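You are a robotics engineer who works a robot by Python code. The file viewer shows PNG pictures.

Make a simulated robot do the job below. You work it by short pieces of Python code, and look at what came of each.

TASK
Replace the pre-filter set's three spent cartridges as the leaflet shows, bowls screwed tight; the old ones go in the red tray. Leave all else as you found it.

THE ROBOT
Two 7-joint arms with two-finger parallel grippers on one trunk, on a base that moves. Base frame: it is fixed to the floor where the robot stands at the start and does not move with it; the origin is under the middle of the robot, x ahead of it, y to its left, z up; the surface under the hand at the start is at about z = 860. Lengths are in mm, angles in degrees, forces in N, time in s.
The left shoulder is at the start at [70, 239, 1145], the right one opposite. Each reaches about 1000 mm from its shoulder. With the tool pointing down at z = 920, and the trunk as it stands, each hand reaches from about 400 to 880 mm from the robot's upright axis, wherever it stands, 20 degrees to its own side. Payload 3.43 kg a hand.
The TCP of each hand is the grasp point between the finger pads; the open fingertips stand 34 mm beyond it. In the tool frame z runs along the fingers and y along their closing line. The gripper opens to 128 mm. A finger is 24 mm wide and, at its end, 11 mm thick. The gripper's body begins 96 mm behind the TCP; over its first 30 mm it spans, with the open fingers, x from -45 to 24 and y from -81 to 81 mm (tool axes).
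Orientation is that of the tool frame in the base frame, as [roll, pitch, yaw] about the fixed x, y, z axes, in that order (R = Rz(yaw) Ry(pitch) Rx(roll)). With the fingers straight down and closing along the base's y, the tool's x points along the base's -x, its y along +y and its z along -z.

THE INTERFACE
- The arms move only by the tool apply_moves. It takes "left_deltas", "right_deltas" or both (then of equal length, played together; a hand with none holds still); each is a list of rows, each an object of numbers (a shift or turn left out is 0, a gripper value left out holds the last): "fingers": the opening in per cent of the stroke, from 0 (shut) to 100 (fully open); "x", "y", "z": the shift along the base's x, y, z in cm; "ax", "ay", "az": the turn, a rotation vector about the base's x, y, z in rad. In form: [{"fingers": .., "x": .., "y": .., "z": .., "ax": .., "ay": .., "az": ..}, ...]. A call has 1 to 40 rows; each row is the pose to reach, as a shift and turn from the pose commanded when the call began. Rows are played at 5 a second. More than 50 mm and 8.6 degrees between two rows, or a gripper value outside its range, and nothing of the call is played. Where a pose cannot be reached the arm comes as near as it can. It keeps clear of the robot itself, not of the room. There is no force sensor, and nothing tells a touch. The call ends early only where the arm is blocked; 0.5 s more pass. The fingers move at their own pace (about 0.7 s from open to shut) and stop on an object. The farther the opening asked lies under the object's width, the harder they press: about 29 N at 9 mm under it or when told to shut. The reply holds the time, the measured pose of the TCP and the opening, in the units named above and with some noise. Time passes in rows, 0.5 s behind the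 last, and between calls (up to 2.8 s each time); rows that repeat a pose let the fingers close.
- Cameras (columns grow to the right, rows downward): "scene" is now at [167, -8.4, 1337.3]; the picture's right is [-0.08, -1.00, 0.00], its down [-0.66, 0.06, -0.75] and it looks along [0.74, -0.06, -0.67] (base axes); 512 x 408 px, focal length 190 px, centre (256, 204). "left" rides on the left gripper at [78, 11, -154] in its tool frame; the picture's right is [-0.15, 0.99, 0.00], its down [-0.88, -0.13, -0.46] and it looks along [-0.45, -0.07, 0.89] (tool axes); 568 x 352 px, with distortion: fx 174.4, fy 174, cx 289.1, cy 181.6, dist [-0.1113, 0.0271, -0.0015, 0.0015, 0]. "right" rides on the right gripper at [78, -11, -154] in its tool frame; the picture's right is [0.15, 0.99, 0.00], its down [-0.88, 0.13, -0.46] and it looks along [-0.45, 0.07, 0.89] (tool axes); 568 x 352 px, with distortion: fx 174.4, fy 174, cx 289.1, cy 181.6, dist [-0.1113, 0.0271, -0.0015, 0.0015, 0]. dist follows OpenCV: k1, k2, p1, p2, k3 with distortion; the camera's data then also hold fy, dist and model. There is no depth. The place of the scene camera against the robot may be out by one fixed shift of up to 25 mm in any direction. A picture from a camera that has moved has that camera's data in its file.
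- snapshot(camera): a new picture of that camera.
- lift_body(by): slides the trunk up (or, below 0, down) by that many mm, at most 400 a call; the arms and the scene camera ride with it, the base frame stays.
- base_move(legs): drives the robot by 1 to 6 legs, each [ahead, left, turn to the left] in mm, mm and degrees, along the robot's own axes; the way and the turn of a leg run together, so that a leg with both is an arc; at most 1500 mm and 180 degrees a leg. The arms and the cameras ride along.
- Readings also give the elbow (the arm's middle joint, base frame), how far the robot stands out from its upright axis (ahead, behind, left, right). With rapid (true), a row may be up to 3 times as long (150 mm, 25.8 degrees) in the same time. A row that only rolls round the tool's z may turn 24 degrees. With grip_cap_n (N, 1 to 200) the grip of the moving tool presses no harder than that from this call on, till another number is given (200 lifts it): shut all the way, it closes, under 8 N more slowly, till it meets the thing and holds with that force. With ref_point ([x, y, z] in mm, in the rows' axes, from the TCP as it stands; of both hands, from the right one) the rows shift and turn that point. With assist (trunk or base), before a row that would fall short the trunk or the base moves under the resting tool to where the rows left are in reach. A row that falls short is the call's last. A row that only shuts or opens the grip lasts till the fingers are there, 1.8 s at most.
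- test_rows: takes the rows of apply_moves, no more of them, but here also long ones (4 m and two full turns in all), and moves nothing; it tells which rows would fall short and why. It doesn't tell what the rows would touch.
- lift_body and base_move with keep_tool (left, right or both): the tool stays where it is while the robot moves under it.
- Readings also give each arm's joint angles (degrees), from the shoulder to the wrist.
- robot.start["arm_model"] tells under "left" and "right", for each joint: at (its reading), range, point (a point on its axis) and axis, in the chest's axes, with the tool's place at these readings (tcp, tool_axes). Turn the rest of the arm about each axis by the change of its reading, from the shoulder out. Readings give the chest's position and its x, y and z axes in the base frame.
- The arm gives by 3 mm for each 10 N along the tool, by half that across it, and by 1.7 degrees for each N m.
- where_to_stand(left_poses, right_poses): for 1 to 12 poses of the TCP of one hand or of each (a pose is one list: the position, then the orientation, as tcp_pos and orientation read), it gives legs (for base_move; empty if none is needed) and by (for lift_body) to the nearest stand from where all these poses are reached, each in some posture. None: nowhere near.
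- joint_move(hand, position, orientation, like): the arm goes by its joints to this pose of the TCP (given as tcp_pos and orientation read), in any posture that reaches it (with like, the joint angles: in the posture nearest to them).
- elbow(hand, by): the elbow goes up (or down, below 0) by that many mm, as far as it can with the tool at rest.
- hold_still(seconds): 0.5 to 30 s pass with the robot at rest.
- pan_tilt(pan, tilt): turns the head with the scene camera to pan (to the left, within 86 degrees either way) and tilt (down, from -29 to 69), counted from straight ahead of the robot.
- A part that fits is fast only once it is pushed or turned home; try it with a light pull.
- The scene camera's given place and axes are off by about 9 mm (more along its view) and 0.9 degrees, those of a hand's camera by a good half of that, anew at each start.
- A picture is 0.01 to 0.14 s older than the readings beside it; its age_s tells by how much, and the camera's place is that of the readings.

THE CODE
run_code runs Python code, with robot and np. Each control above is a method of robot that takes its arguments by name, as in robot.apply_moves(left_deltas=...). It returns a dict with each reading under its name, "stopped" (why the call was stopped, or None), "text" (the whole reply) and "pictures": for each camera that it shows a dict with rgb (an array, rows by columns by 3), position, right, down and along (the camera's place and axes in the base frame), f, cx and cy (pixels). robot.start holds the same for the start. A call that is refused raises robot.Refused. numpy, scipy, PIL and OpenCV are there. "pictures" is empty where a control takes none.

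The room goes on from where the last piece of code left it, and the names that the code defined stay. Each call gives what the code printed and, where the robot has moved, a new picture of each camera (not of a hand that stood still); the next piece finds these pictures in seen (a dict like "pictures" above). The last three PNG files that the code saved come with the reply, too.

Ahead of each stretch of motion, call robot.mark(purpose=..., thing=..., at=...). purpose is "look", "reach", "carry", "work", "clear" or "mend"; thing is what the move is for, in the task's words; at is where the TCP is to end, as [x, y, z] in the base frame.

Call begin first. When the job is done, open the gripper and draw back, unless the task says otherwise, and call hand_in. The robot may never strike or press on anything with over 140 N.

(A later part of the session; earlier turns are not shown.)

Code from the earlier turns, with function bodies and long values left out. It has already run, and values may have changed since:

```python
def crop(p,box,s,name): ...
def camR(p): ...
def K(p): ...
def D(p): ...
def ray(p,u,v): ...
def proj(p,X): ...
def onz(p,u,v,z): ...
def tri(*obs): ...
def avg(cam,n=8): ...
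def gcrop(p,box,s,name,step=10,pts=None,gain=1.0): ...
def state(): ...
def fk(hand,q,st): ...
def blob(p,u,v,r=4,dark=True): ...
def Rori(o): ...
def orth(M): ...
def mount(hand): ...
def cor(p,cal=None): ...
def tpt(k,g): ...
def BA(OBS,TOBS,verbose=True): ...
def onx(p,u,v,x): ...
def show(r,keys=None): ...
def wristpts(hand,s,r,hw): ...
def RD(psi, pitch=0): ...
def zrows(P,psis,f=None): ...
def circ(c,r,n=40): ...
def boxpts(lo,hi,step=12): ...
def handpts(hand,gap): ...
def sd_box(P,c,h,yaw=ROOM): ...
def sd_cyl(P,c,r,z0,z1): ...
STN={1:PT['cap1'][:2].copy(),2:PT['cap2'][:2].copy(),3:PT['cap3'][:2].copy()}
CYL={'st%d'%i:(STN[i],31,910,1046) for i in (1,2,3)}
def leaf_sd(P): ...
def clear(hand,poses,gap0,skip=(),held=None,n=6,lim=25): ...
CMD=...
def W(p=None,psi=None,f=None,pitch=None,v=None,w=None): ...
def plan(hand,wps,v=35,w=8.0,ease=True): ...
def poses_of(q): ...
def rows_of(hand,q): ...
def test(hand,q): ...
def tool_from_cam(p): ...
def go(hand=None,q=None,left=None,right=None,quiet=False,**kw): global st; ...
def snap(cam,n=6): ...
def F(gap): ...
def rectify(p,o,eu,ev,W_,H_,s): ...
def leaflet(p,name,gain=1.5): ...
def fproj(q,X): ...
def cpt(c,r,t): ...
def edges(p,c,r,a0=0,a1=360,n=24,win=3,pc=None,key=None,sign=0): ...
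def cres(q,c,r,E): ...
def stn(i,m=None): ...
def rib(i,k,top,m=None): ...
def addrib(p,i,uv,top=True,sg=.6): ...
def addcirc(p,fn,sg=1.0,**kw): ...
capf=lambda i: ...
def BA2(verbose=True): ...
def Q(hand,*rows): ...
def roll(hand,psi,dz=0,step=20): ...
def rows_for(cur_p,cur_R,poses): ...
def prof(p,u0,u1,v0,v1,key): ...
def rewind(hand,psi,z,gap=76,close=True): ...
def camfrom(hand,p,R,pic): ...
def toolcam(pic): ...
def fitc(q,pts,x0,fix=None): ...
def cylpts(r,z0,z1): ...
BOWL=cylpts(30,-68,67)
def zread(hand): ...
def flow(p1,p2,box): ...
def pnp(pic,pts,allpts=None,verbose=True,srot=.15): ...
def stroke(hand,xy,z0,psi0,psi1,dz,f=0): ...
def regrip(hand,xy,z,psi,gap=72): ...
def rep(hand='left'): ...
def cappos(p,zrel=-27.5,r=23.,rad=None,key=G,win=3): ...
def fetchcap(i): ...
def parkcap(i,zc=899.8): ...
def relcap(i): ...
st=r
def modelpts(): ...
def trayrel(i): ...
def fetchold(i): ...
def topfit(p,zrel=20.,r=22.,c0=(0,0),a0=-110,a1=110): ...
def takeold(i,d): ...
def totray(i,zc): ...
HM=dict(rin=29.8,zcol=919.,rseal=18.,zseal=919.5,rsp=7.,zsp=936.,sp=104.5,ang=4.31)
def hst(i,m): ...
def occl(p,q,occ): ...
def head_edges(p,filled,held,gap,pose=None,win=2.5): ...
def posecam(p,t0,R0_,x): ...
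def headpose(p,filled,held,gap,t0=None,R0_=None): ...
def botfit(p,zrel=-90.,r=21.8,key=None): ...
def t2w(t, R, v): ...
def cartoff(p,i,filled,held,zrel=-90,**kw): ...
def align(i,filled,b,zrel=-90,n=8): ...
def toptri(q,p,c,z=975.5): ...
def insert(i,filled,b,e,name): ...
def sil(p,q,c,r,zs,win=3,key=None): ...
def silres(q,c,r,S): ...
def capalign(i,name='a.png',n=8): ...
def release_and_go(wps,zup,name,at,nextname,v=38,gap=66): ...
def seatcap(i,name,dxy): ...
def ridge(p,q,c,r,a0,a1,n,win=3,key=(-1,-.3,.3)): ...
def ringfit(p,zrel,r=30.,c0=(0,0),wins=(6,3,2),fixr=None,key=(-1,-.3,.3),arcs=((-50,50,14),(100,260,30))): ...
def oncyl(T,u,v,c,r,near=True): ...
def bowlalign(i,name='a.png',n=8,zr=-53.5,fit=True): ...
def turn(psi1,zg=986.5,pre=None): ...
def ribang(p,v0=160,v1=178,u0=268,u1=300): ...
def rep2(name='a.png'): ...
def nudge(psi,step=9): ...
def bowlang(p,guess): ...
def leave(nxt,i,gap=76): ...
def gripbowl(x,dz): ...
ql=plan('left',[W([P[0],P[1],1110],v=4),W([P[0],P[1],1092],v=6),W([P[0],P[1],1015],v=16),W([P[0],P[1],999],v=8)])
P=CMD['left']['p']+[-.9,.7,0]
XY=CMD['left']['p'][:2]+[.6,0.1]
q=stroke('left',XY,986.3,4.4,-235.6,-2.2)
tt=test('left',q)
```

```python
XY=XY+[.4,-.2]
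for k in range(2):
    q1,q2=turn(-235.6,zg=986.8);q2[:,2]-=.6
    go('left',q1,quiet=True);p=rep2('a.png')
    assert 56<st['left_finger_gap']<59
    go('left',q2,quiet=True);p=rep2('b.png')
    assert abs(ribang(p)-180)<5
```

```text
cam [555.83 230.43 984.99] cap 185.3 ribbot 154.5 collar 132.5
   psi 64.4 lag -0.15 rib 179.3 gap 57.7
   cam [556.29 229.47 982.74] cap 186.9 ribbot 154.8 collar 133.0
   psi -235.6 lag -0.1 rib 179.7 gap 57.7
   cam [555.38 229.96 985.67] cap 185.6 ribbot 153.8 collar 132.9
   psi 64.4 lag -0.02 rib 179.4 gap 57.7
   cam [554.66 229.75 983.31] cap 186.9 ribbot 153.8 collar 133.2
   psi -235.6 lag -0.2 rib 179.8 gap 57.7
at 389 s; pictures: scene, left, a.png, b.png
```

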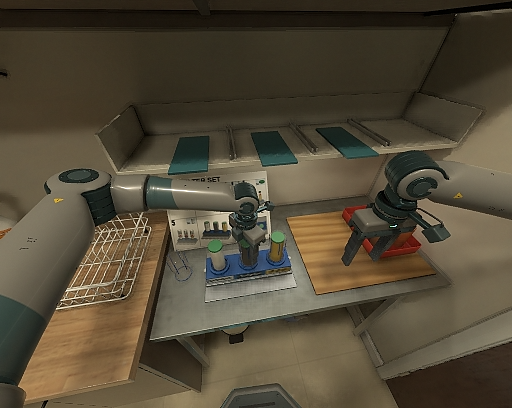

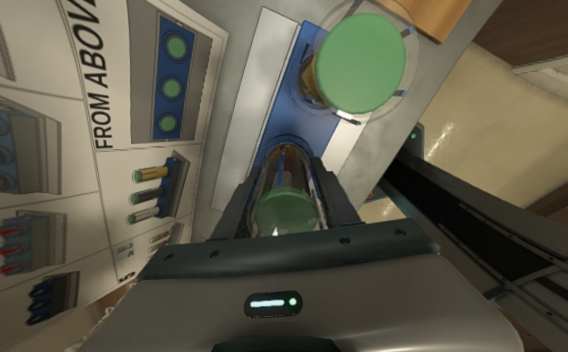

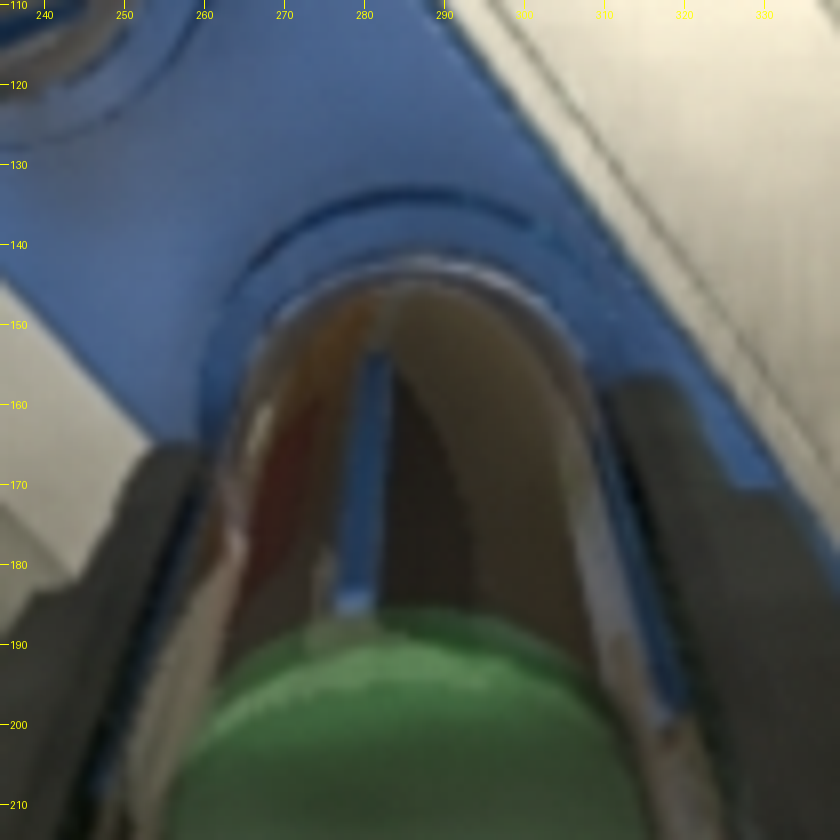

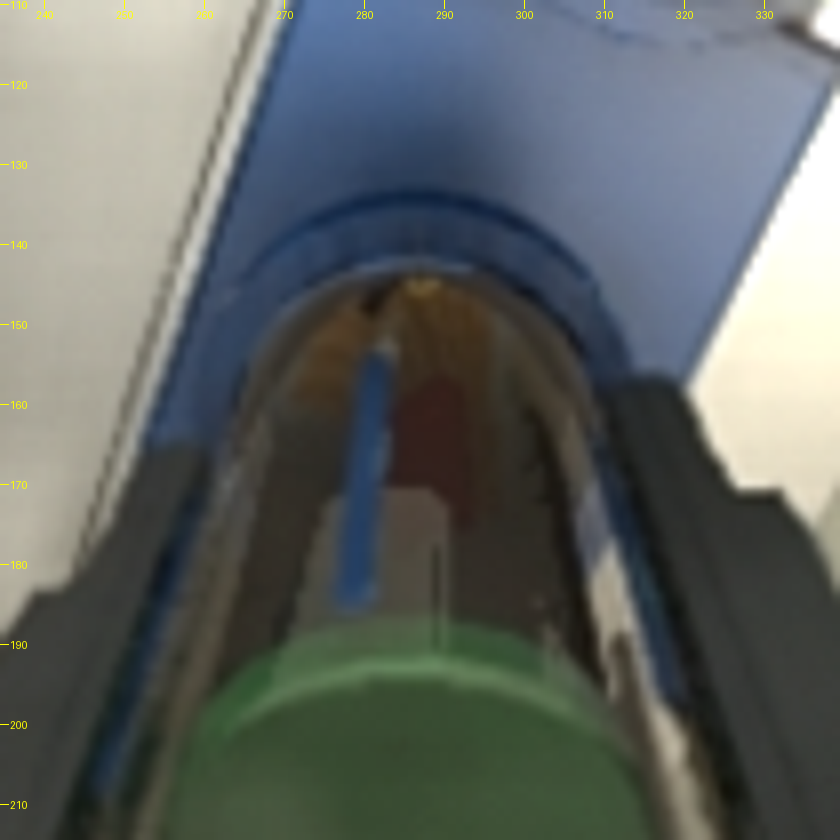

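```python
def laststroke():
    q1,q2=turn(-165.6,zg=986.8);q2[:,2]-=.6
    go('left',q1,quiet=True);p=rep2('a.png')
    assert 56<st['left_finger_gap']<59
    ex=np.repeat(q2[-1:],3,0);ex[:,3]=[-176.6,-185.6,-191.6];ex[:,2]-=.1
    go('left',np.vstack([q2,ex]),quiet=True);p=rep2('a.png');r=ribang(p);print(bowlang(p,(r,r-60)))
    return p,r
p,r=laststroke()
if r>188:
    go('left',roll('left',-203.6,step=6),quiet=True);p=rep2('b.png');print(bowlang(p,(r+11,r-49)))
```

```text
cam [555.19 229.94 984.42] cap 186.1 ribbot 153.7 collar 133.1
   psi 64.4 lag 0.18 rib 179.2 gap 57.7
   cam [552.02 230.49 982.77] cap 183.2 ribbot 152.5 collar 130.9
   psi -191.6 lag 0.78 rib 193.6 gap 56.3
(array([193.7, 133.6]), array([2.8, 2.8]))
   cam [554.17 230.76 981.85] cap 184.5 ribbot 154.2 collar 128.1
   psi -203.6 lag 1.72 rib 200.5 gap 57.6
(array([203.8, 144.7]), array([2. , 2.8]))
at 398 s; pictures: scene, left, a.png, b.png
```

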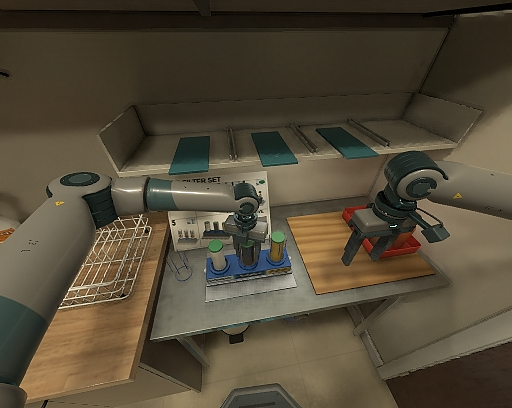

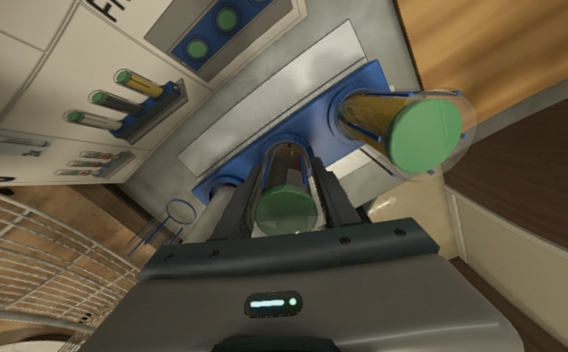

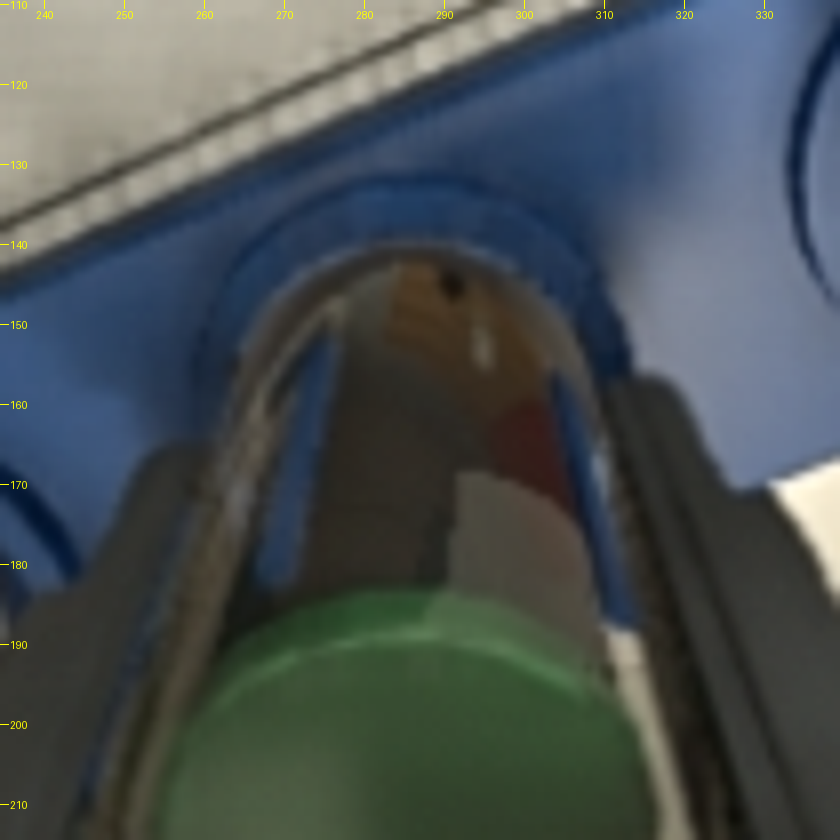

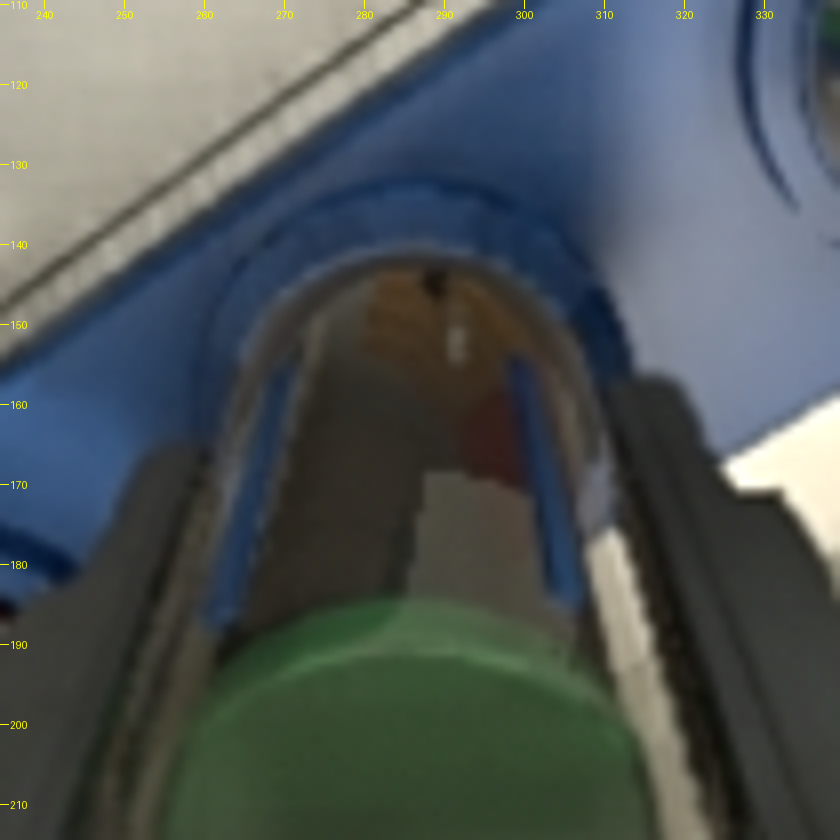

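```python
robot.mark(purpose='work',thing='light pull on the middle bowl',at=[555,230,984])
pa=p;go('left',Q('left',dict(dz=2.5),dict(dz=2.5)));p=rep2()
print(flow(pa,p,(225,115,262,150)),flow(pa,p,(290,148,310,190)))
CYL['st2']=(STN[2],31.5,910,1049)
q0,ql=leave([W([497,230,1012],v=28),W([468,320,1062]),W([510,440,1072]),W([554.6,473.5,1030],v=30),W([554.6,473.5,960],v=30),W([554.6,473.5,925.4],v=18)],2,gap=80)
print(ql[:,:3])
```

```text
left t 398.6 cmd [554.17 227.76 988.28] -203.6 err [-0.07  3.14 -6.48] [0.25, 0.33, 1.6] camerr None gap 57.6 q [86.8, 15.6, -102.0, 100.0, 84.6, -78.0, -116.8] elbow [490.6, 556.3, 1294.1]
   cam [553.09 229.86 983.24] cap 184.6 ribbot 154.7 collar 128.2
   psi -203.6 lag 1.43 rib 200.6 gap 57.6
[0.47999998927116394, -0.05999999865889549] [0.0, -0.03999999910593033]
{('body', 'st2'): (22.3, 1), ('body', 'st3'): (24.2, 2), ('finger', 'st2'): (5.3, 9), ('finger', 'st3'): (12.5, 11), ('finger', 'st1'): (23.0, 19), ('finger', 'pk1'): (5.3, 23), ('wrist', 'teal1'): (21.1, 22), ('wrist', 'shelf'): (20.5, 23), ('body', 'pk1'): (17.4, 27)} every row is in reach 16
[[ 536.84  227.91  996.8 ]
 [ 509.92  228.89 1004.95]
 [ 491.76  233.11 1016.81]
 [ 477.51  263.26 1038.53]
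 [ 469.19  302.51 1057.29]
 [ 470.24  342.01 1064.94]
 [ 482.16  384.39 1069.04]
 [ 499.38  423.16 1071.52]
 [ 517.02  447.46 1070.36]
 [ 540.87  465.28 1054.  ]
 [ 554.57  473.49 1030.87]
 [ 554.6   473.5  1003.01]
 [ 554.6   473.5   971.53]
 [ 554.6   473.5   948.82]
 [ 554.6   473.5   931.48]
 [ 554.6   473.5   925.4 ]]
at 399 s; pictures: scene, a.png
```

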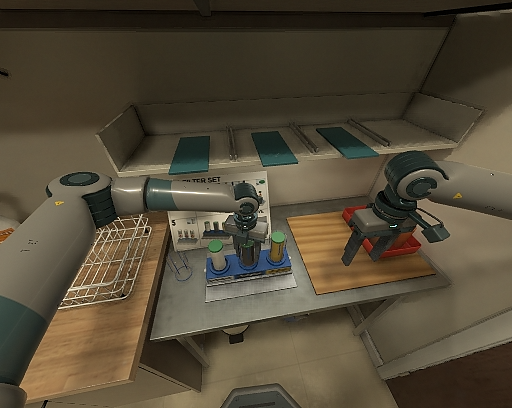

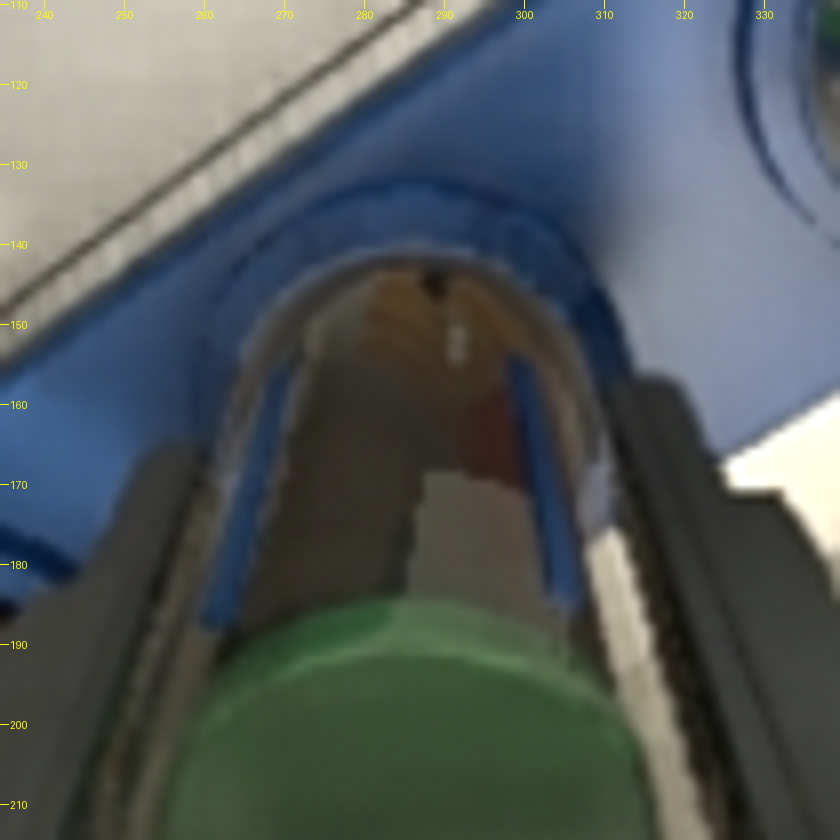

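```python
q0,ql=leave([W([497,230,1012],v=28),W([468,320,1062]),W([510,445,1078]),W([554,473.5,1042],v=30),W([554,473.5,960],v=30),W([554,473.5,925.4],v=18)],2,gap=80)
robot.mark(purpose='clear',thing='middle bowl',at=[555,229,994])
go('left',q0,quiet=True)
robot.mark(purpose='reach',thing='bowl for the left station',at=[554,476,923])
go('left',ql)
p=snap('left',8);x,E,m=ringfit(p,-53.5,c0=(1,-1));print(tool_from_cam(p)[0],x,len(E),m)
gcrop(p,(225,110,350,235),7,'a.png',gain=1.3,pts=E[:,:2])
s=snap('scene',8);gcrop(s,(185,215,295,285),9,'b.png')
```

```text
{('body', 'st2'): (22.3, 1), ('body', 'st3'): (24.2, 2), ('finger', 'st2'): (5.3, 9), ('finger', 'st3'): (12.5, 11), ('finger', 'pk1'): (5.4, 27), ('wrist', 'teal1'): (21.0, 22), ('wrist', 'shelf'): (21.1, 23), ('body', 'pk1'): (17.4, 27)} every row is in reach 16
left t 405.7 cmd [554.  473.5 925.4] 4.4 err [-1.1  0.1  0.8] [0.21, -0.08, -0.1] camerr None gap 80.4 q [74.6, 46.0, -95.0, 108.3, 74.2, -78.3, 68.7] elbow [378.8, 756.2, 1239.4]
[553.67 474.72 925.04] [ 1.6   1.69 29.51] 44 0.07842810458261931
at 406 s; pictures: scene, left, a.png, b.png
```

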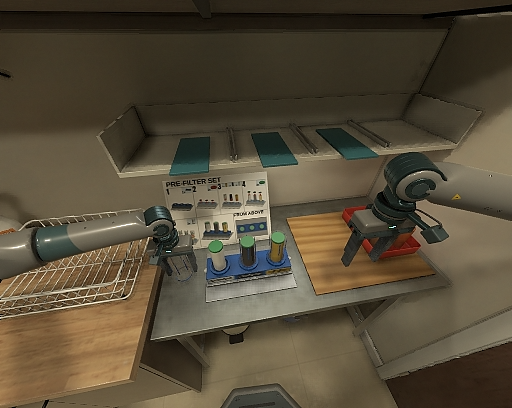

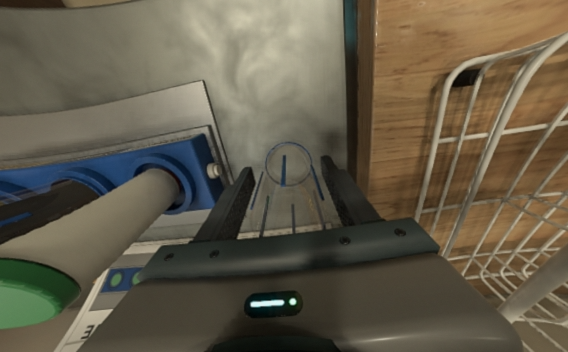

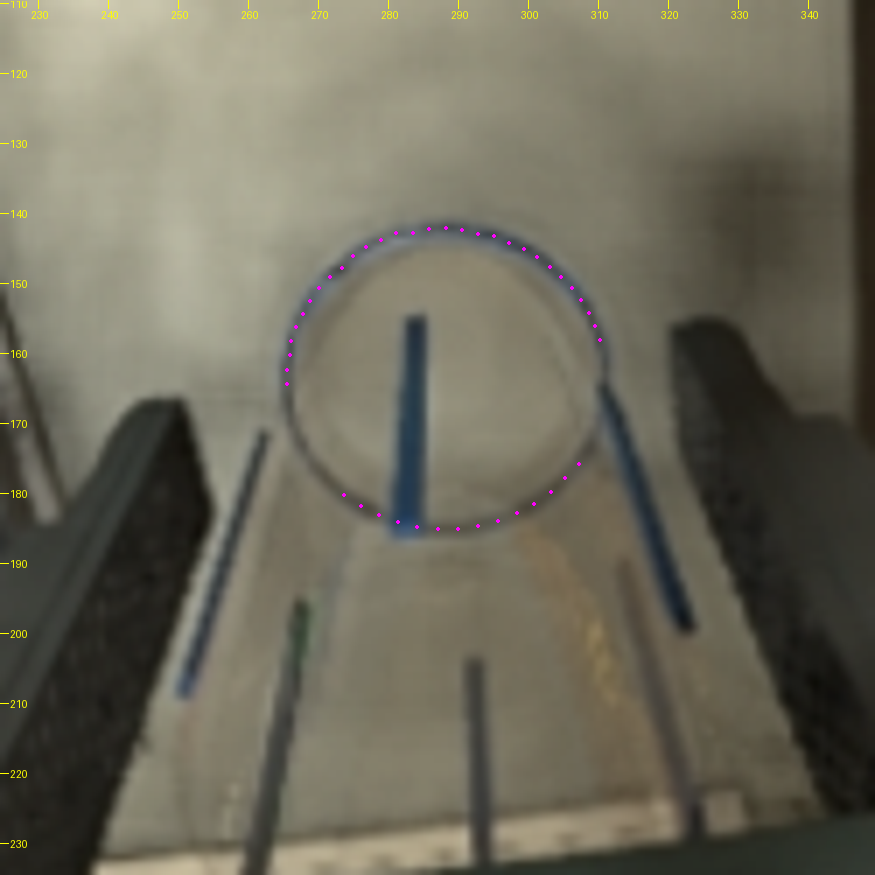

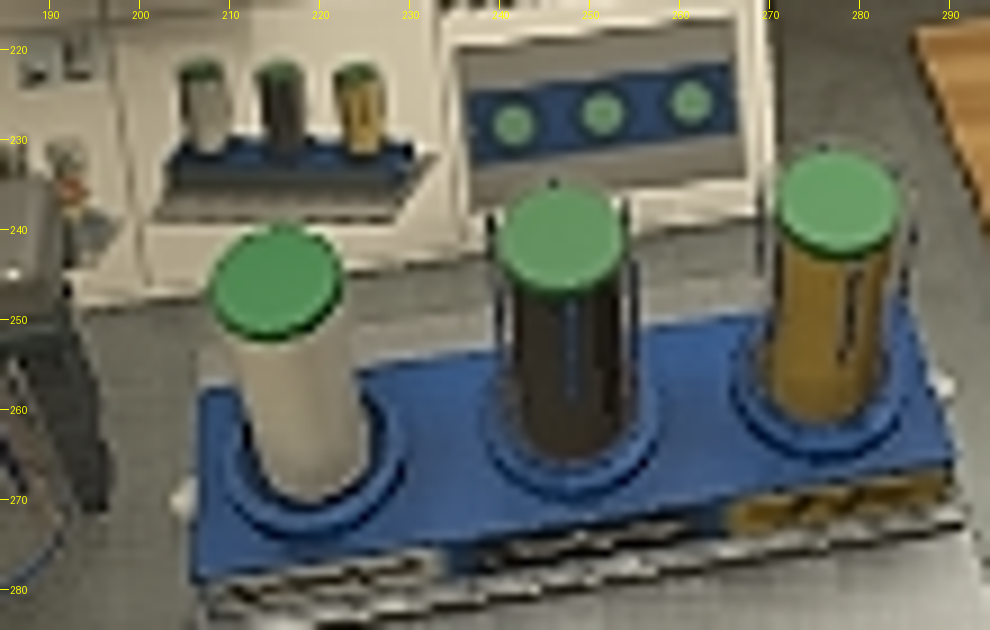

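```python
x=gripbowl(np.array([2.2,1.6]),-1.6)
CYL.pop('pk1');RING=x.copy();x0,y0=CMD['left']['p'][:2]
tx=hst(1,HM)-[RING[0]+.3,2.8]
ql=plan('left',[W([x0,y0,955],v=22),W([x0-14,y0-6,1050]),W([530,435,1118]),W([535,365,1130],v=30),W([tx[0]-1,tx[1]+3,1124],v=22),W([*tx,1114],v=8)],v=40)
print(clear('left',poses_of(ql),58,held=BOWL));tt=test('left',ql);print(tt,len(ql));print(ql[:,:3])
```

```text
left t 406.6 cmd [554.55 475.25 923.8 ] 4.4 err [ 0.15  1.15 -0.2 ] [0.2, 0.01, -0.2] camerr None gap 67.4 q [74.5, 46.0, -95.0, 107.9, 74.3, -78.1, 68.2] elbow [381.6, 758.6, 1242.4]
[554.52 477.97 923.4 ] [ 1.34  0.09 29.77] 44 0.08618406652875102
left t 407.8 cmd [554.55 475.25 923.8 ] 4.4 err [0.35 1.45 0.1 ] [0.21, -0.18, -0.2] camerr None gap 57.8 q [74.5, 46.1, -95.0, 108.1, 74.1, -78.1, 68.3] elbow [381.6, 758.6, 1242.4]
[554.53 476.77 924.31] [ 1.35 -0.02 29.71] 44 0.0891238573084619
{('held', 'table'): (9.8, 0), ('held', 'st1'): (9.7, 11), ('wrist', 'teal1'): (23.8, 11)}
every row is in reach 12
[[ 554.55  475.25  933.76]
 [ 554.48  475.23  958.53]
 [ 549.87  473.82  995.87]
 [ 542.41  470.52 1038.45]
 [ 535.84  461.37 1079.17]
 [ 530.32  440.52 1114.28]
 [ 530.63  414.63 1124.01]
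 [ 532.97  382.6  1129.02]
 [ 537.19  355.8  1129.46]
 [ 545.24  335.5  1124.7 ]
 [ 546.45  332.05 1117.97]
 [ 546.58  331.65 1114.  ]]
at 408 s; pictures: scene, left, a.png
```

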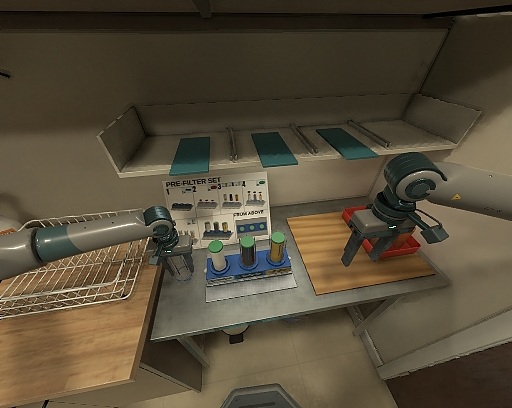

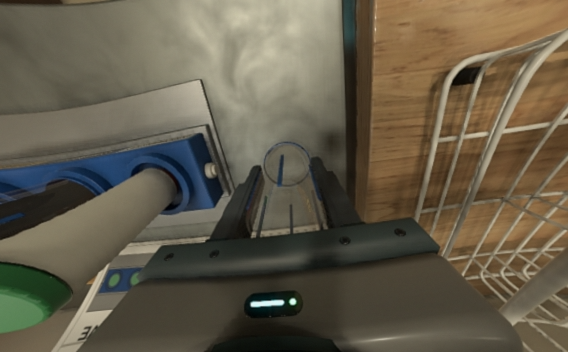

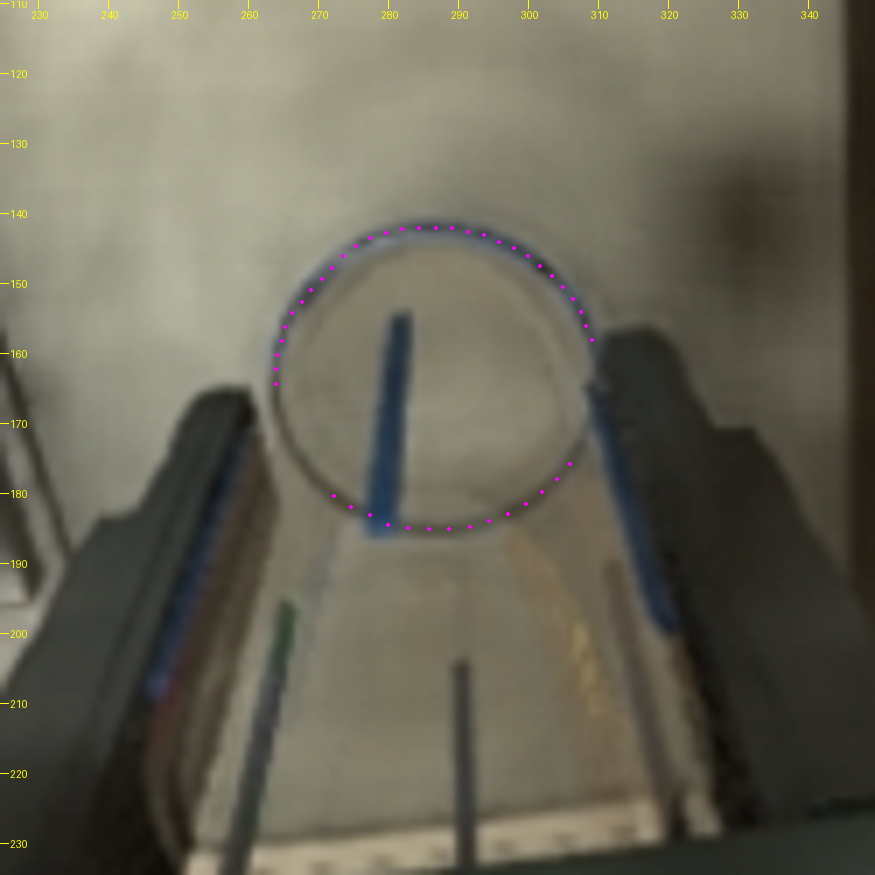

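```python
robot.mark(purpose='carry',thing='bowl over the white cartridge',at=[547,334,988])
go('left',ql)
e,t,p=bowlalign(1)
```

```text
left t 410.7 cmd [ 546.58  331.65 1114.  ] 4.4 err [ 0.32  1.15 -0.2 ] [0.02, -0.3, -0.3] camerr None gap 57.8 q [92.1, 30.5, -88.2, 111.3, 92.3, -92.0, 85.1] elbow [453.0, 658.8, 1338.7]
hand [ 546.23  333.18 1112.43] tilt [0.15 0.12] ring [ 1.09 -0.24 29.86] rim [ 547.75  333.4  1046.44] err [-0.48 -1.05] fit 0.128 [(1, 20), (2, 12), (3, 5)]
at 411 s; pictures: scene, left, a.png
```

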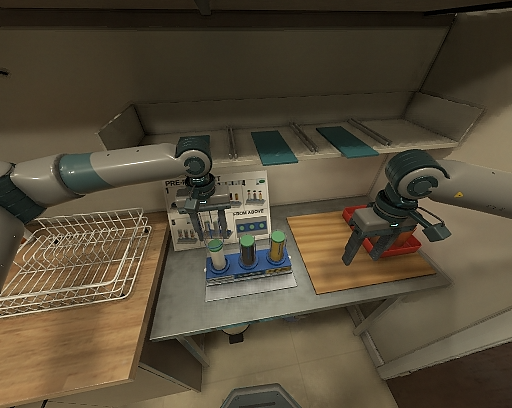

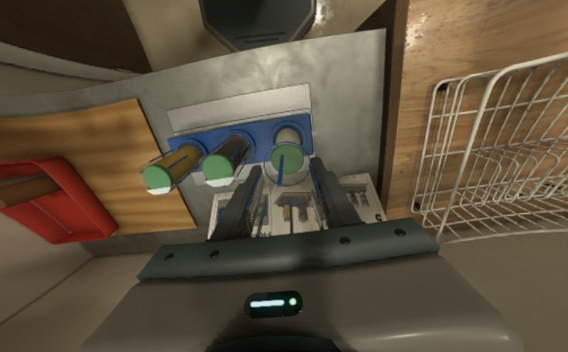

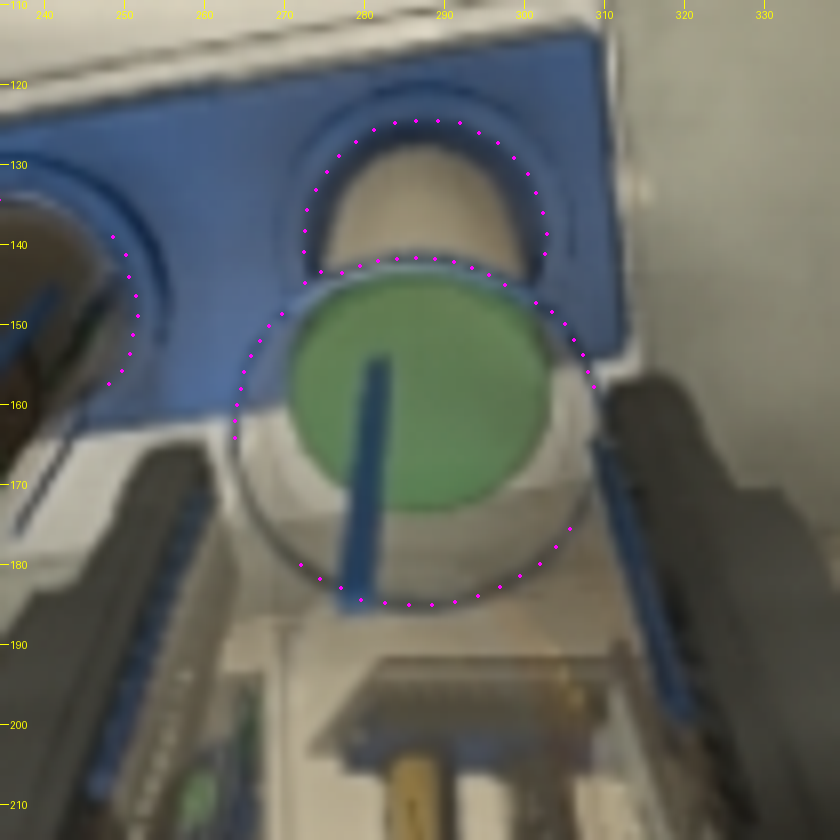

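```python
P=CMD['left']['p']+[-.3,.7,0]
ql=plan('left',[W([P[0],P[1],1110],v=4),W([P[0],P[1],1092],v=6),W([P[0],P[1],1015],v=16),W([P[0],P[1],999.5],v=8)])
print(clear('left',poses_of(ql),58))
go('left',ql)
e,t,p=bowlalign(1,fit=False)
```

```text
{('wrist', 'teal1'): (11.0, 7), ('finger', 'st1'): (-20.0, 11)}
left t 413.7 cmd [546.28 332.35 999.5 ] 4.4 err [-0.58  0.95  0.4 ] [0.01, -0.2, -0.3] camerr None gap 57.8 q [82.0, 30.3, -93.8, 110.0, 80.3, -85.0, 84.6] elbow [451.3, 660.9, 1268.8]
hand [545.68 333.26 998.25] tilt [-0.01  0.22] ring [ 1.35 -0.02 29.71] rim [547.02 333.59 932.25] err [-1.21 -0.86] fit 0.277 [(1, 14), (2, 14), (3, 8)]
at 414 s; pictures: scene, left, a.png
```

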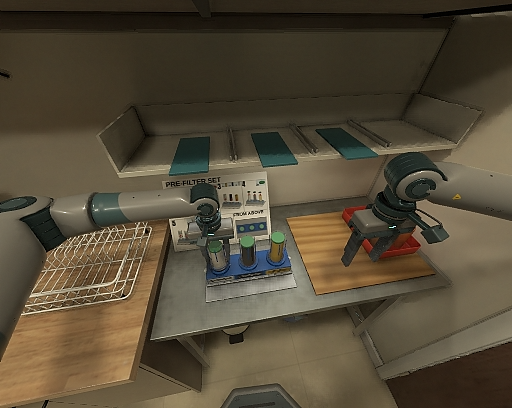

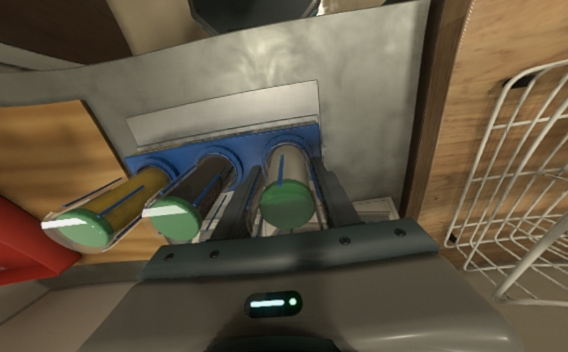

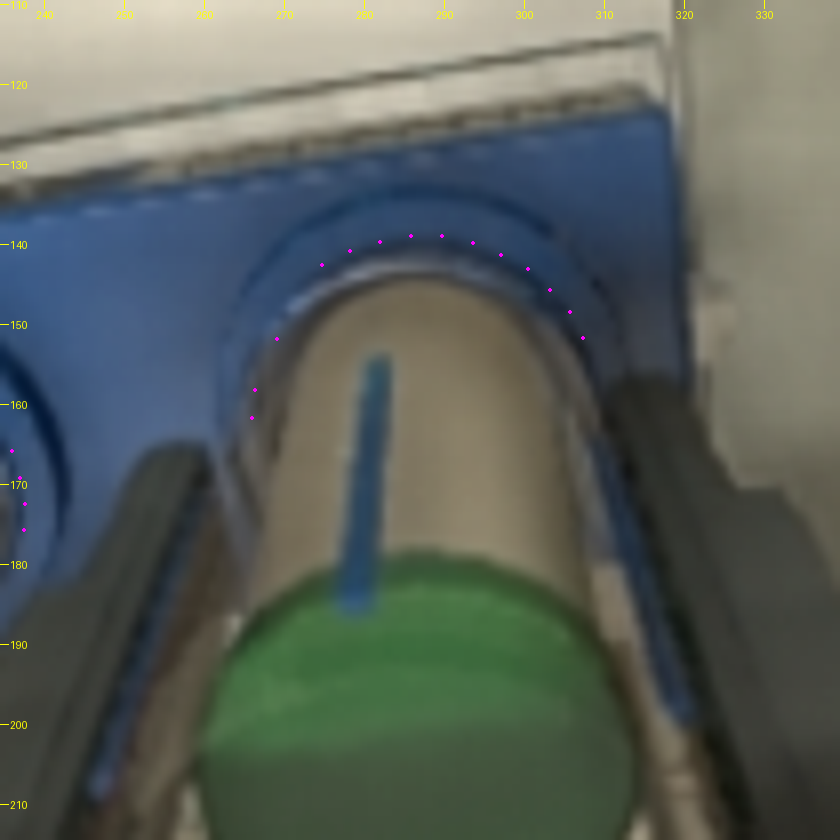

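```python
P=CMD['left']['p']+[1.6,.7,0]
go('left',Q('left',dict(p=P+[0,0,-1.5]),dict(z=995.5)))
e,t,p=bowlalign(1,fit=False)
if abs(e[0]-.6)<1.0 and abs(e[1])<.7:
    go('left',Q('left',dict(z=992.5),dict(z=990),dict(z=988),dict(z=986.3)))
    e,t,p=bowlalign(1,fit=False);p=rep2('b.png')
```

```text
left t 414.4 cmd [547.88 333.05 995.5 ] 4.4 err [-1.48  2.15 -0.7 ] [0.01, -0.2, -0.3] camerr None gap 57.8 q [81.6, 30.3, -94.0, 109.7, 79.9, -84.8, 84.4] elbow [450.6, 655.9, 1270.2]
hand [546.96 334.19 994.97] tilt [0.04 0.27] ring [ 1.35 -0.02 29.71] rim [548.35 334.57 928.98] err [0.12 0.12] fit 0.291 [(1, 16), (2, 19), (3, 7)]
left t 415.4 cmd [547.88 333.05 986.3 ] 4.4 err [-0.38  2.35  3.6 ] [0.02, -0.3, -0.3] camerr None gap 58.0 q [81.0, 30.2, -94.2, 109.2, 79.2, -84.4, 84.0] elbow [450.5, 660.6, 1265.5]
hand [548.17 334.39 988.29] tilt [ 0.15 -0.12] ring [ 1.35 -0.02 29.71] rim [549.7  334.32 922.29] err [ 1.47 -0.13] fit 0.387 [(1, 17), (2, 19), (3, 8)]
   cam [547.31 334.72 989.03] cap 182.3 ribbot 154.5 collar 132.0
   psi 4.4 lag -0.4 rib 179.6 gap 58.0
at 415 s; pictures: scene, left, a.png, b.png
```

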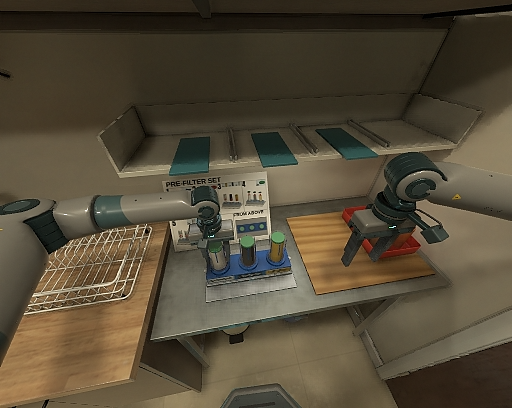

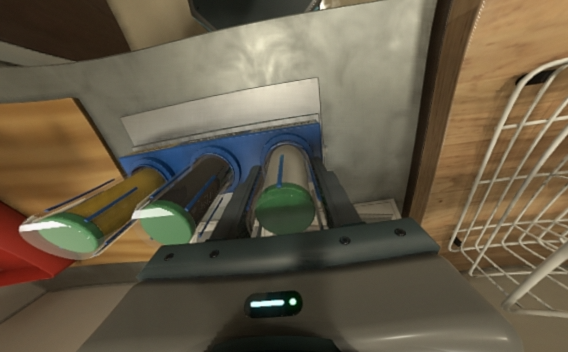

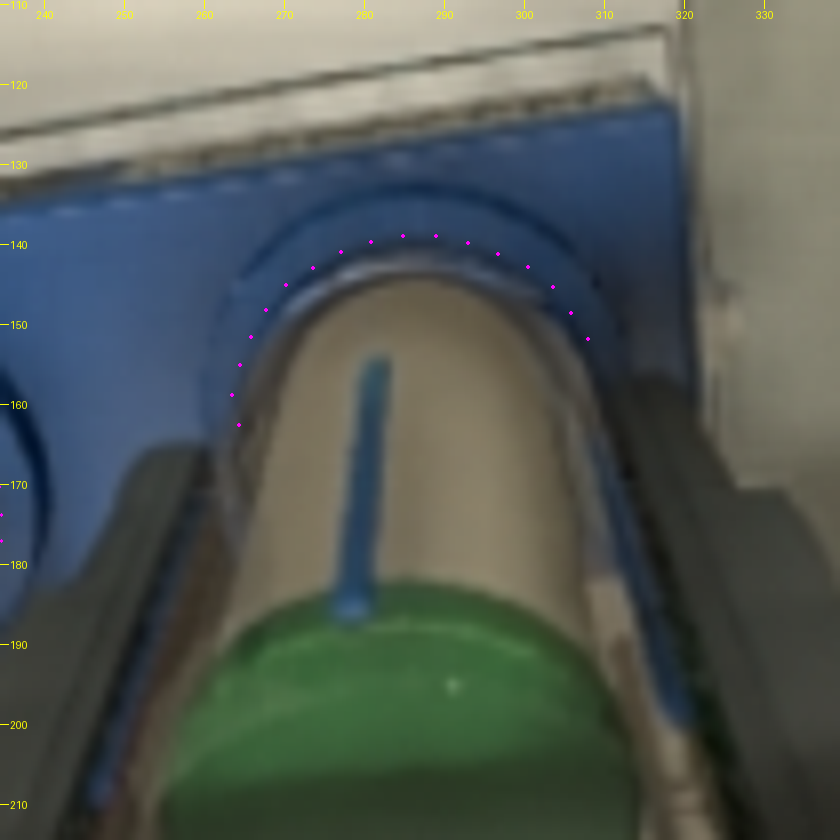

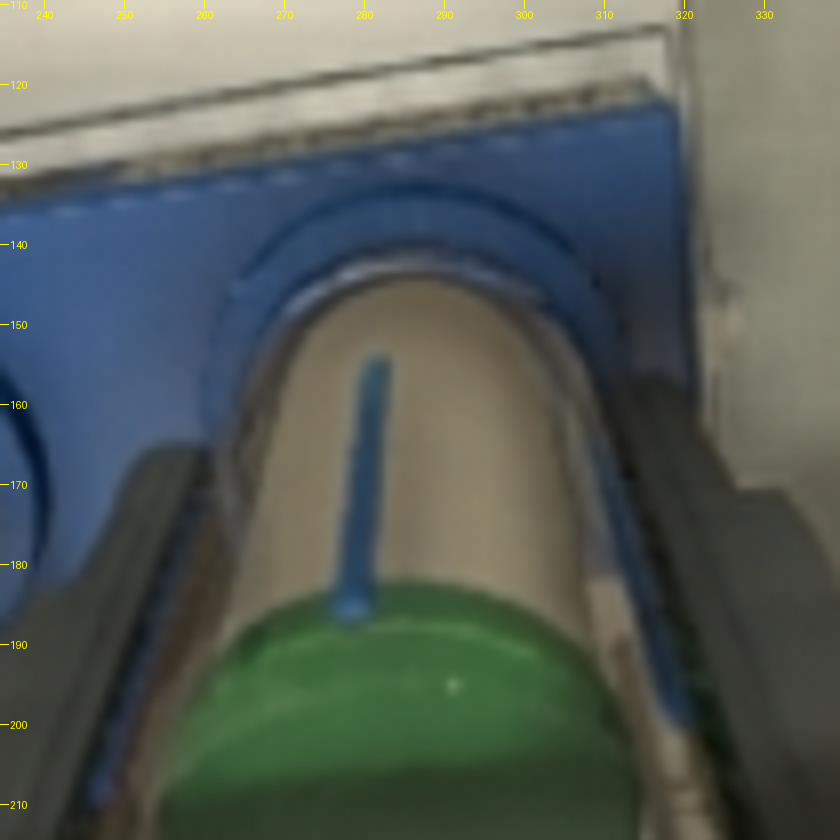

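```python
XY=CMD['left']['p'][:2]+[-.2,-.1]
q=stroke('left',XY,986.8,4.4,-235.6,-2.0)
tt=test('left',q);print(tt,clear('left',poses_of(q),58,skip=('st1',)));assert 'every' in tt
robot.mark(purpose='work',thing='screw the left bowl on',at=[547,334,986])
go('left',q)
p=rep2()
```

```text
every row is in reach {}
left t 418.6 cmd [547.68 332.95 984.8 ] -235.6 err [0.62 1.35 1.1 ] [0.33, 0.23, -0.0] camerr None gap 57.6 q [89.9, 28.6, -105.9, 108.7, 84.6, -75.2, -154.8] elbow [459.8, 648.5, 1317.0]
   cam [548.18 332.85 984.77] cap 185.3 ribbot 154.8 collar 132.8
   psi -235.6 lag -0.14 rib 178.9 gap 57.6
at 419 s; pictures: scene, left, a.png
```

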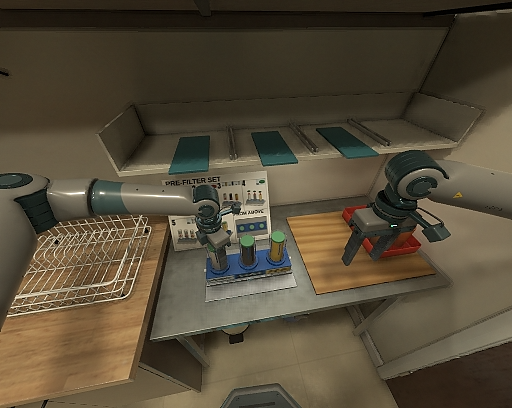

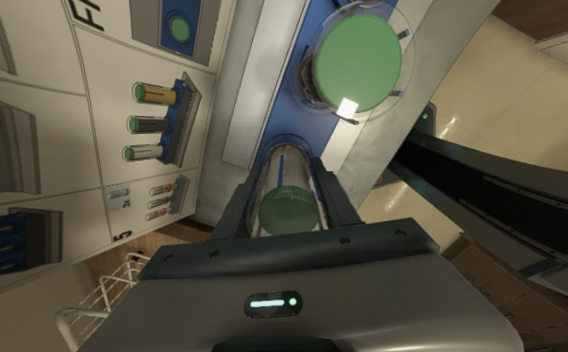

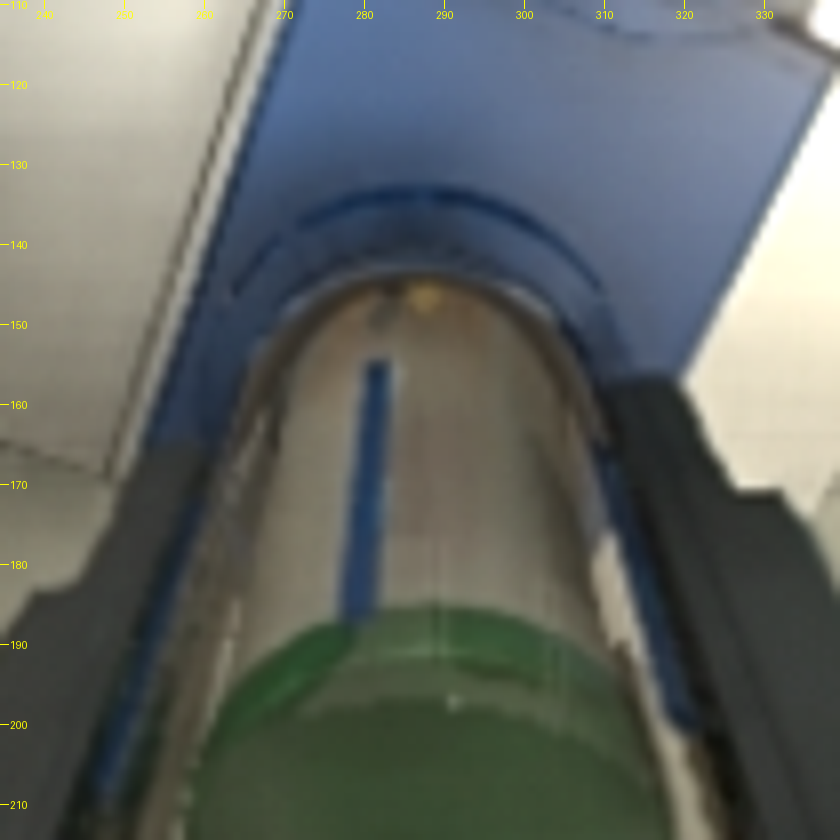

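```python
for k in range(2):
    q1,q2=turn(-235.6,zg=986.8);q2[:,2]-=.6
    go('left',q1,quiet=True);p=rep2('a.png')
    assert 56<st['left_finger_gap']<59
    go('left',q2,quiet=True);p=rep2('b.png')
    assert abs(ribang(p)-180)<5
```

```text
cam [546.59 332.71 984.67] cap 187.2 ribbot 157.5 collar 134.5
   psi 64.4 lag -0.2 rib 177.6 gap 57.5
   cam [548.91 332.38 981.58] cap 190.2 ribbot 157.2 collar 135.1
   psi -235.6 lag 0.11 rib 177.6 gap 57.5
   cam [547.37 335.22 985.68] cap 182.7 ribbot 153.0 collar 132.0
   psi 64.4 lag -0.1 rib 179.2 gap 57.5
   cam [547.41 333.34 984.22] cap 185.6 ribbot 153.1 collar 132.4
   psi -235.6 lag -0.22 rib 179.2 gap 57.5
at 435 s; pictures: scene, a.png, b.png
```

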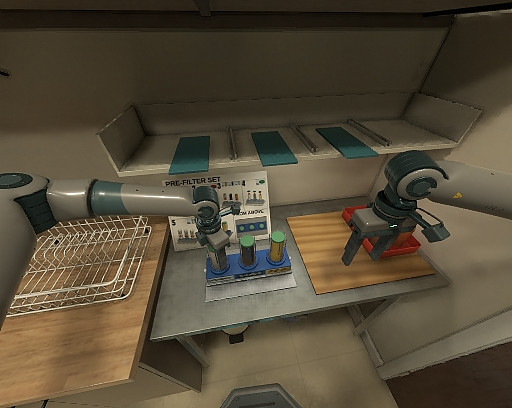

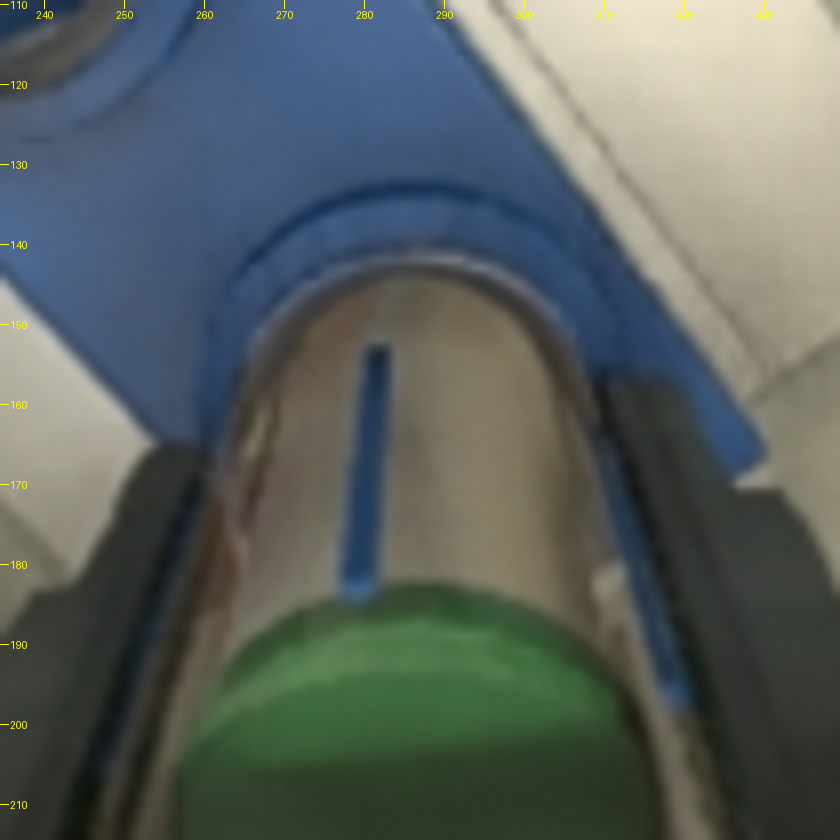

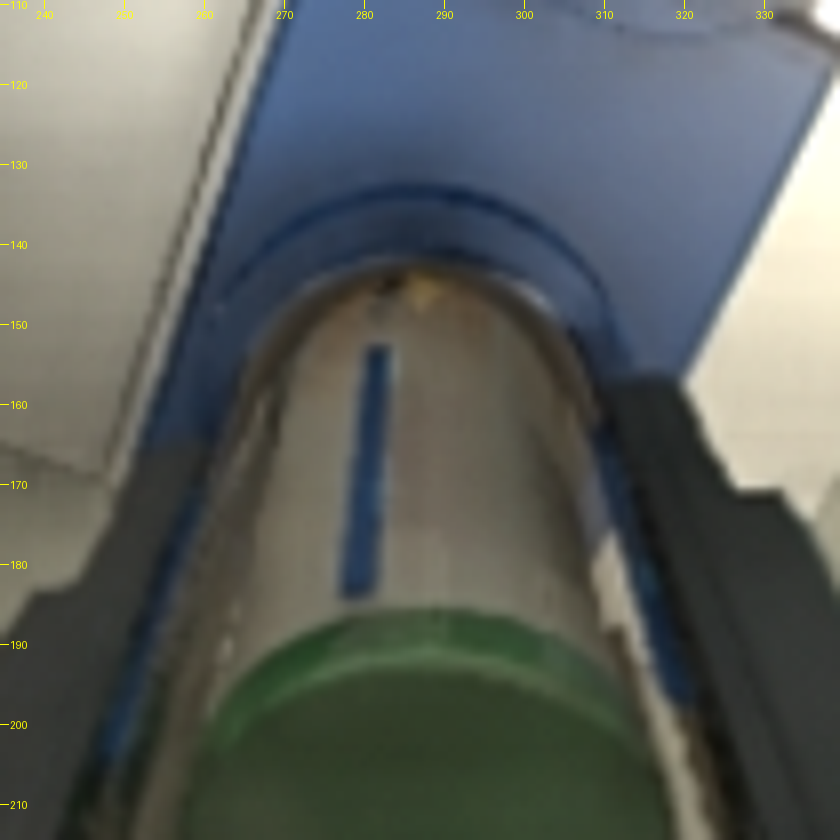

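```python
p,r=laststroke()
if r>188:
    go('left',roll('left',-203.6,step=6),quiet=True);p=rep2('b.png');print(bowlang(p,(r+11,r-49)))
```

```text
cam [548.38 334.74 985.52] cap 182.8 ribbot 152.2 collar 132.0
   psi 64.4 lag -0.13 rib 179.2 gap 57.5
   cam [548.32 332.86 983.9 ] cap 187.7 ribbot nan collar 135.5
   psi -191.6 lag 0.51 rib 192.5 gap 56.2
(array([192.7, 135.3]), array([1.6, 4.2]))
   cam [546.98 334.29 983.15] cap 186.6 ribbot 156.4 collar 135.5
   psi -203.6 lag 1.38 rib 200.8 gap 57.8
(array([203.6, 145.5]), array([1.4, 3.3]))
at 444 s; pictures: scene, left, a.png, b.png
```

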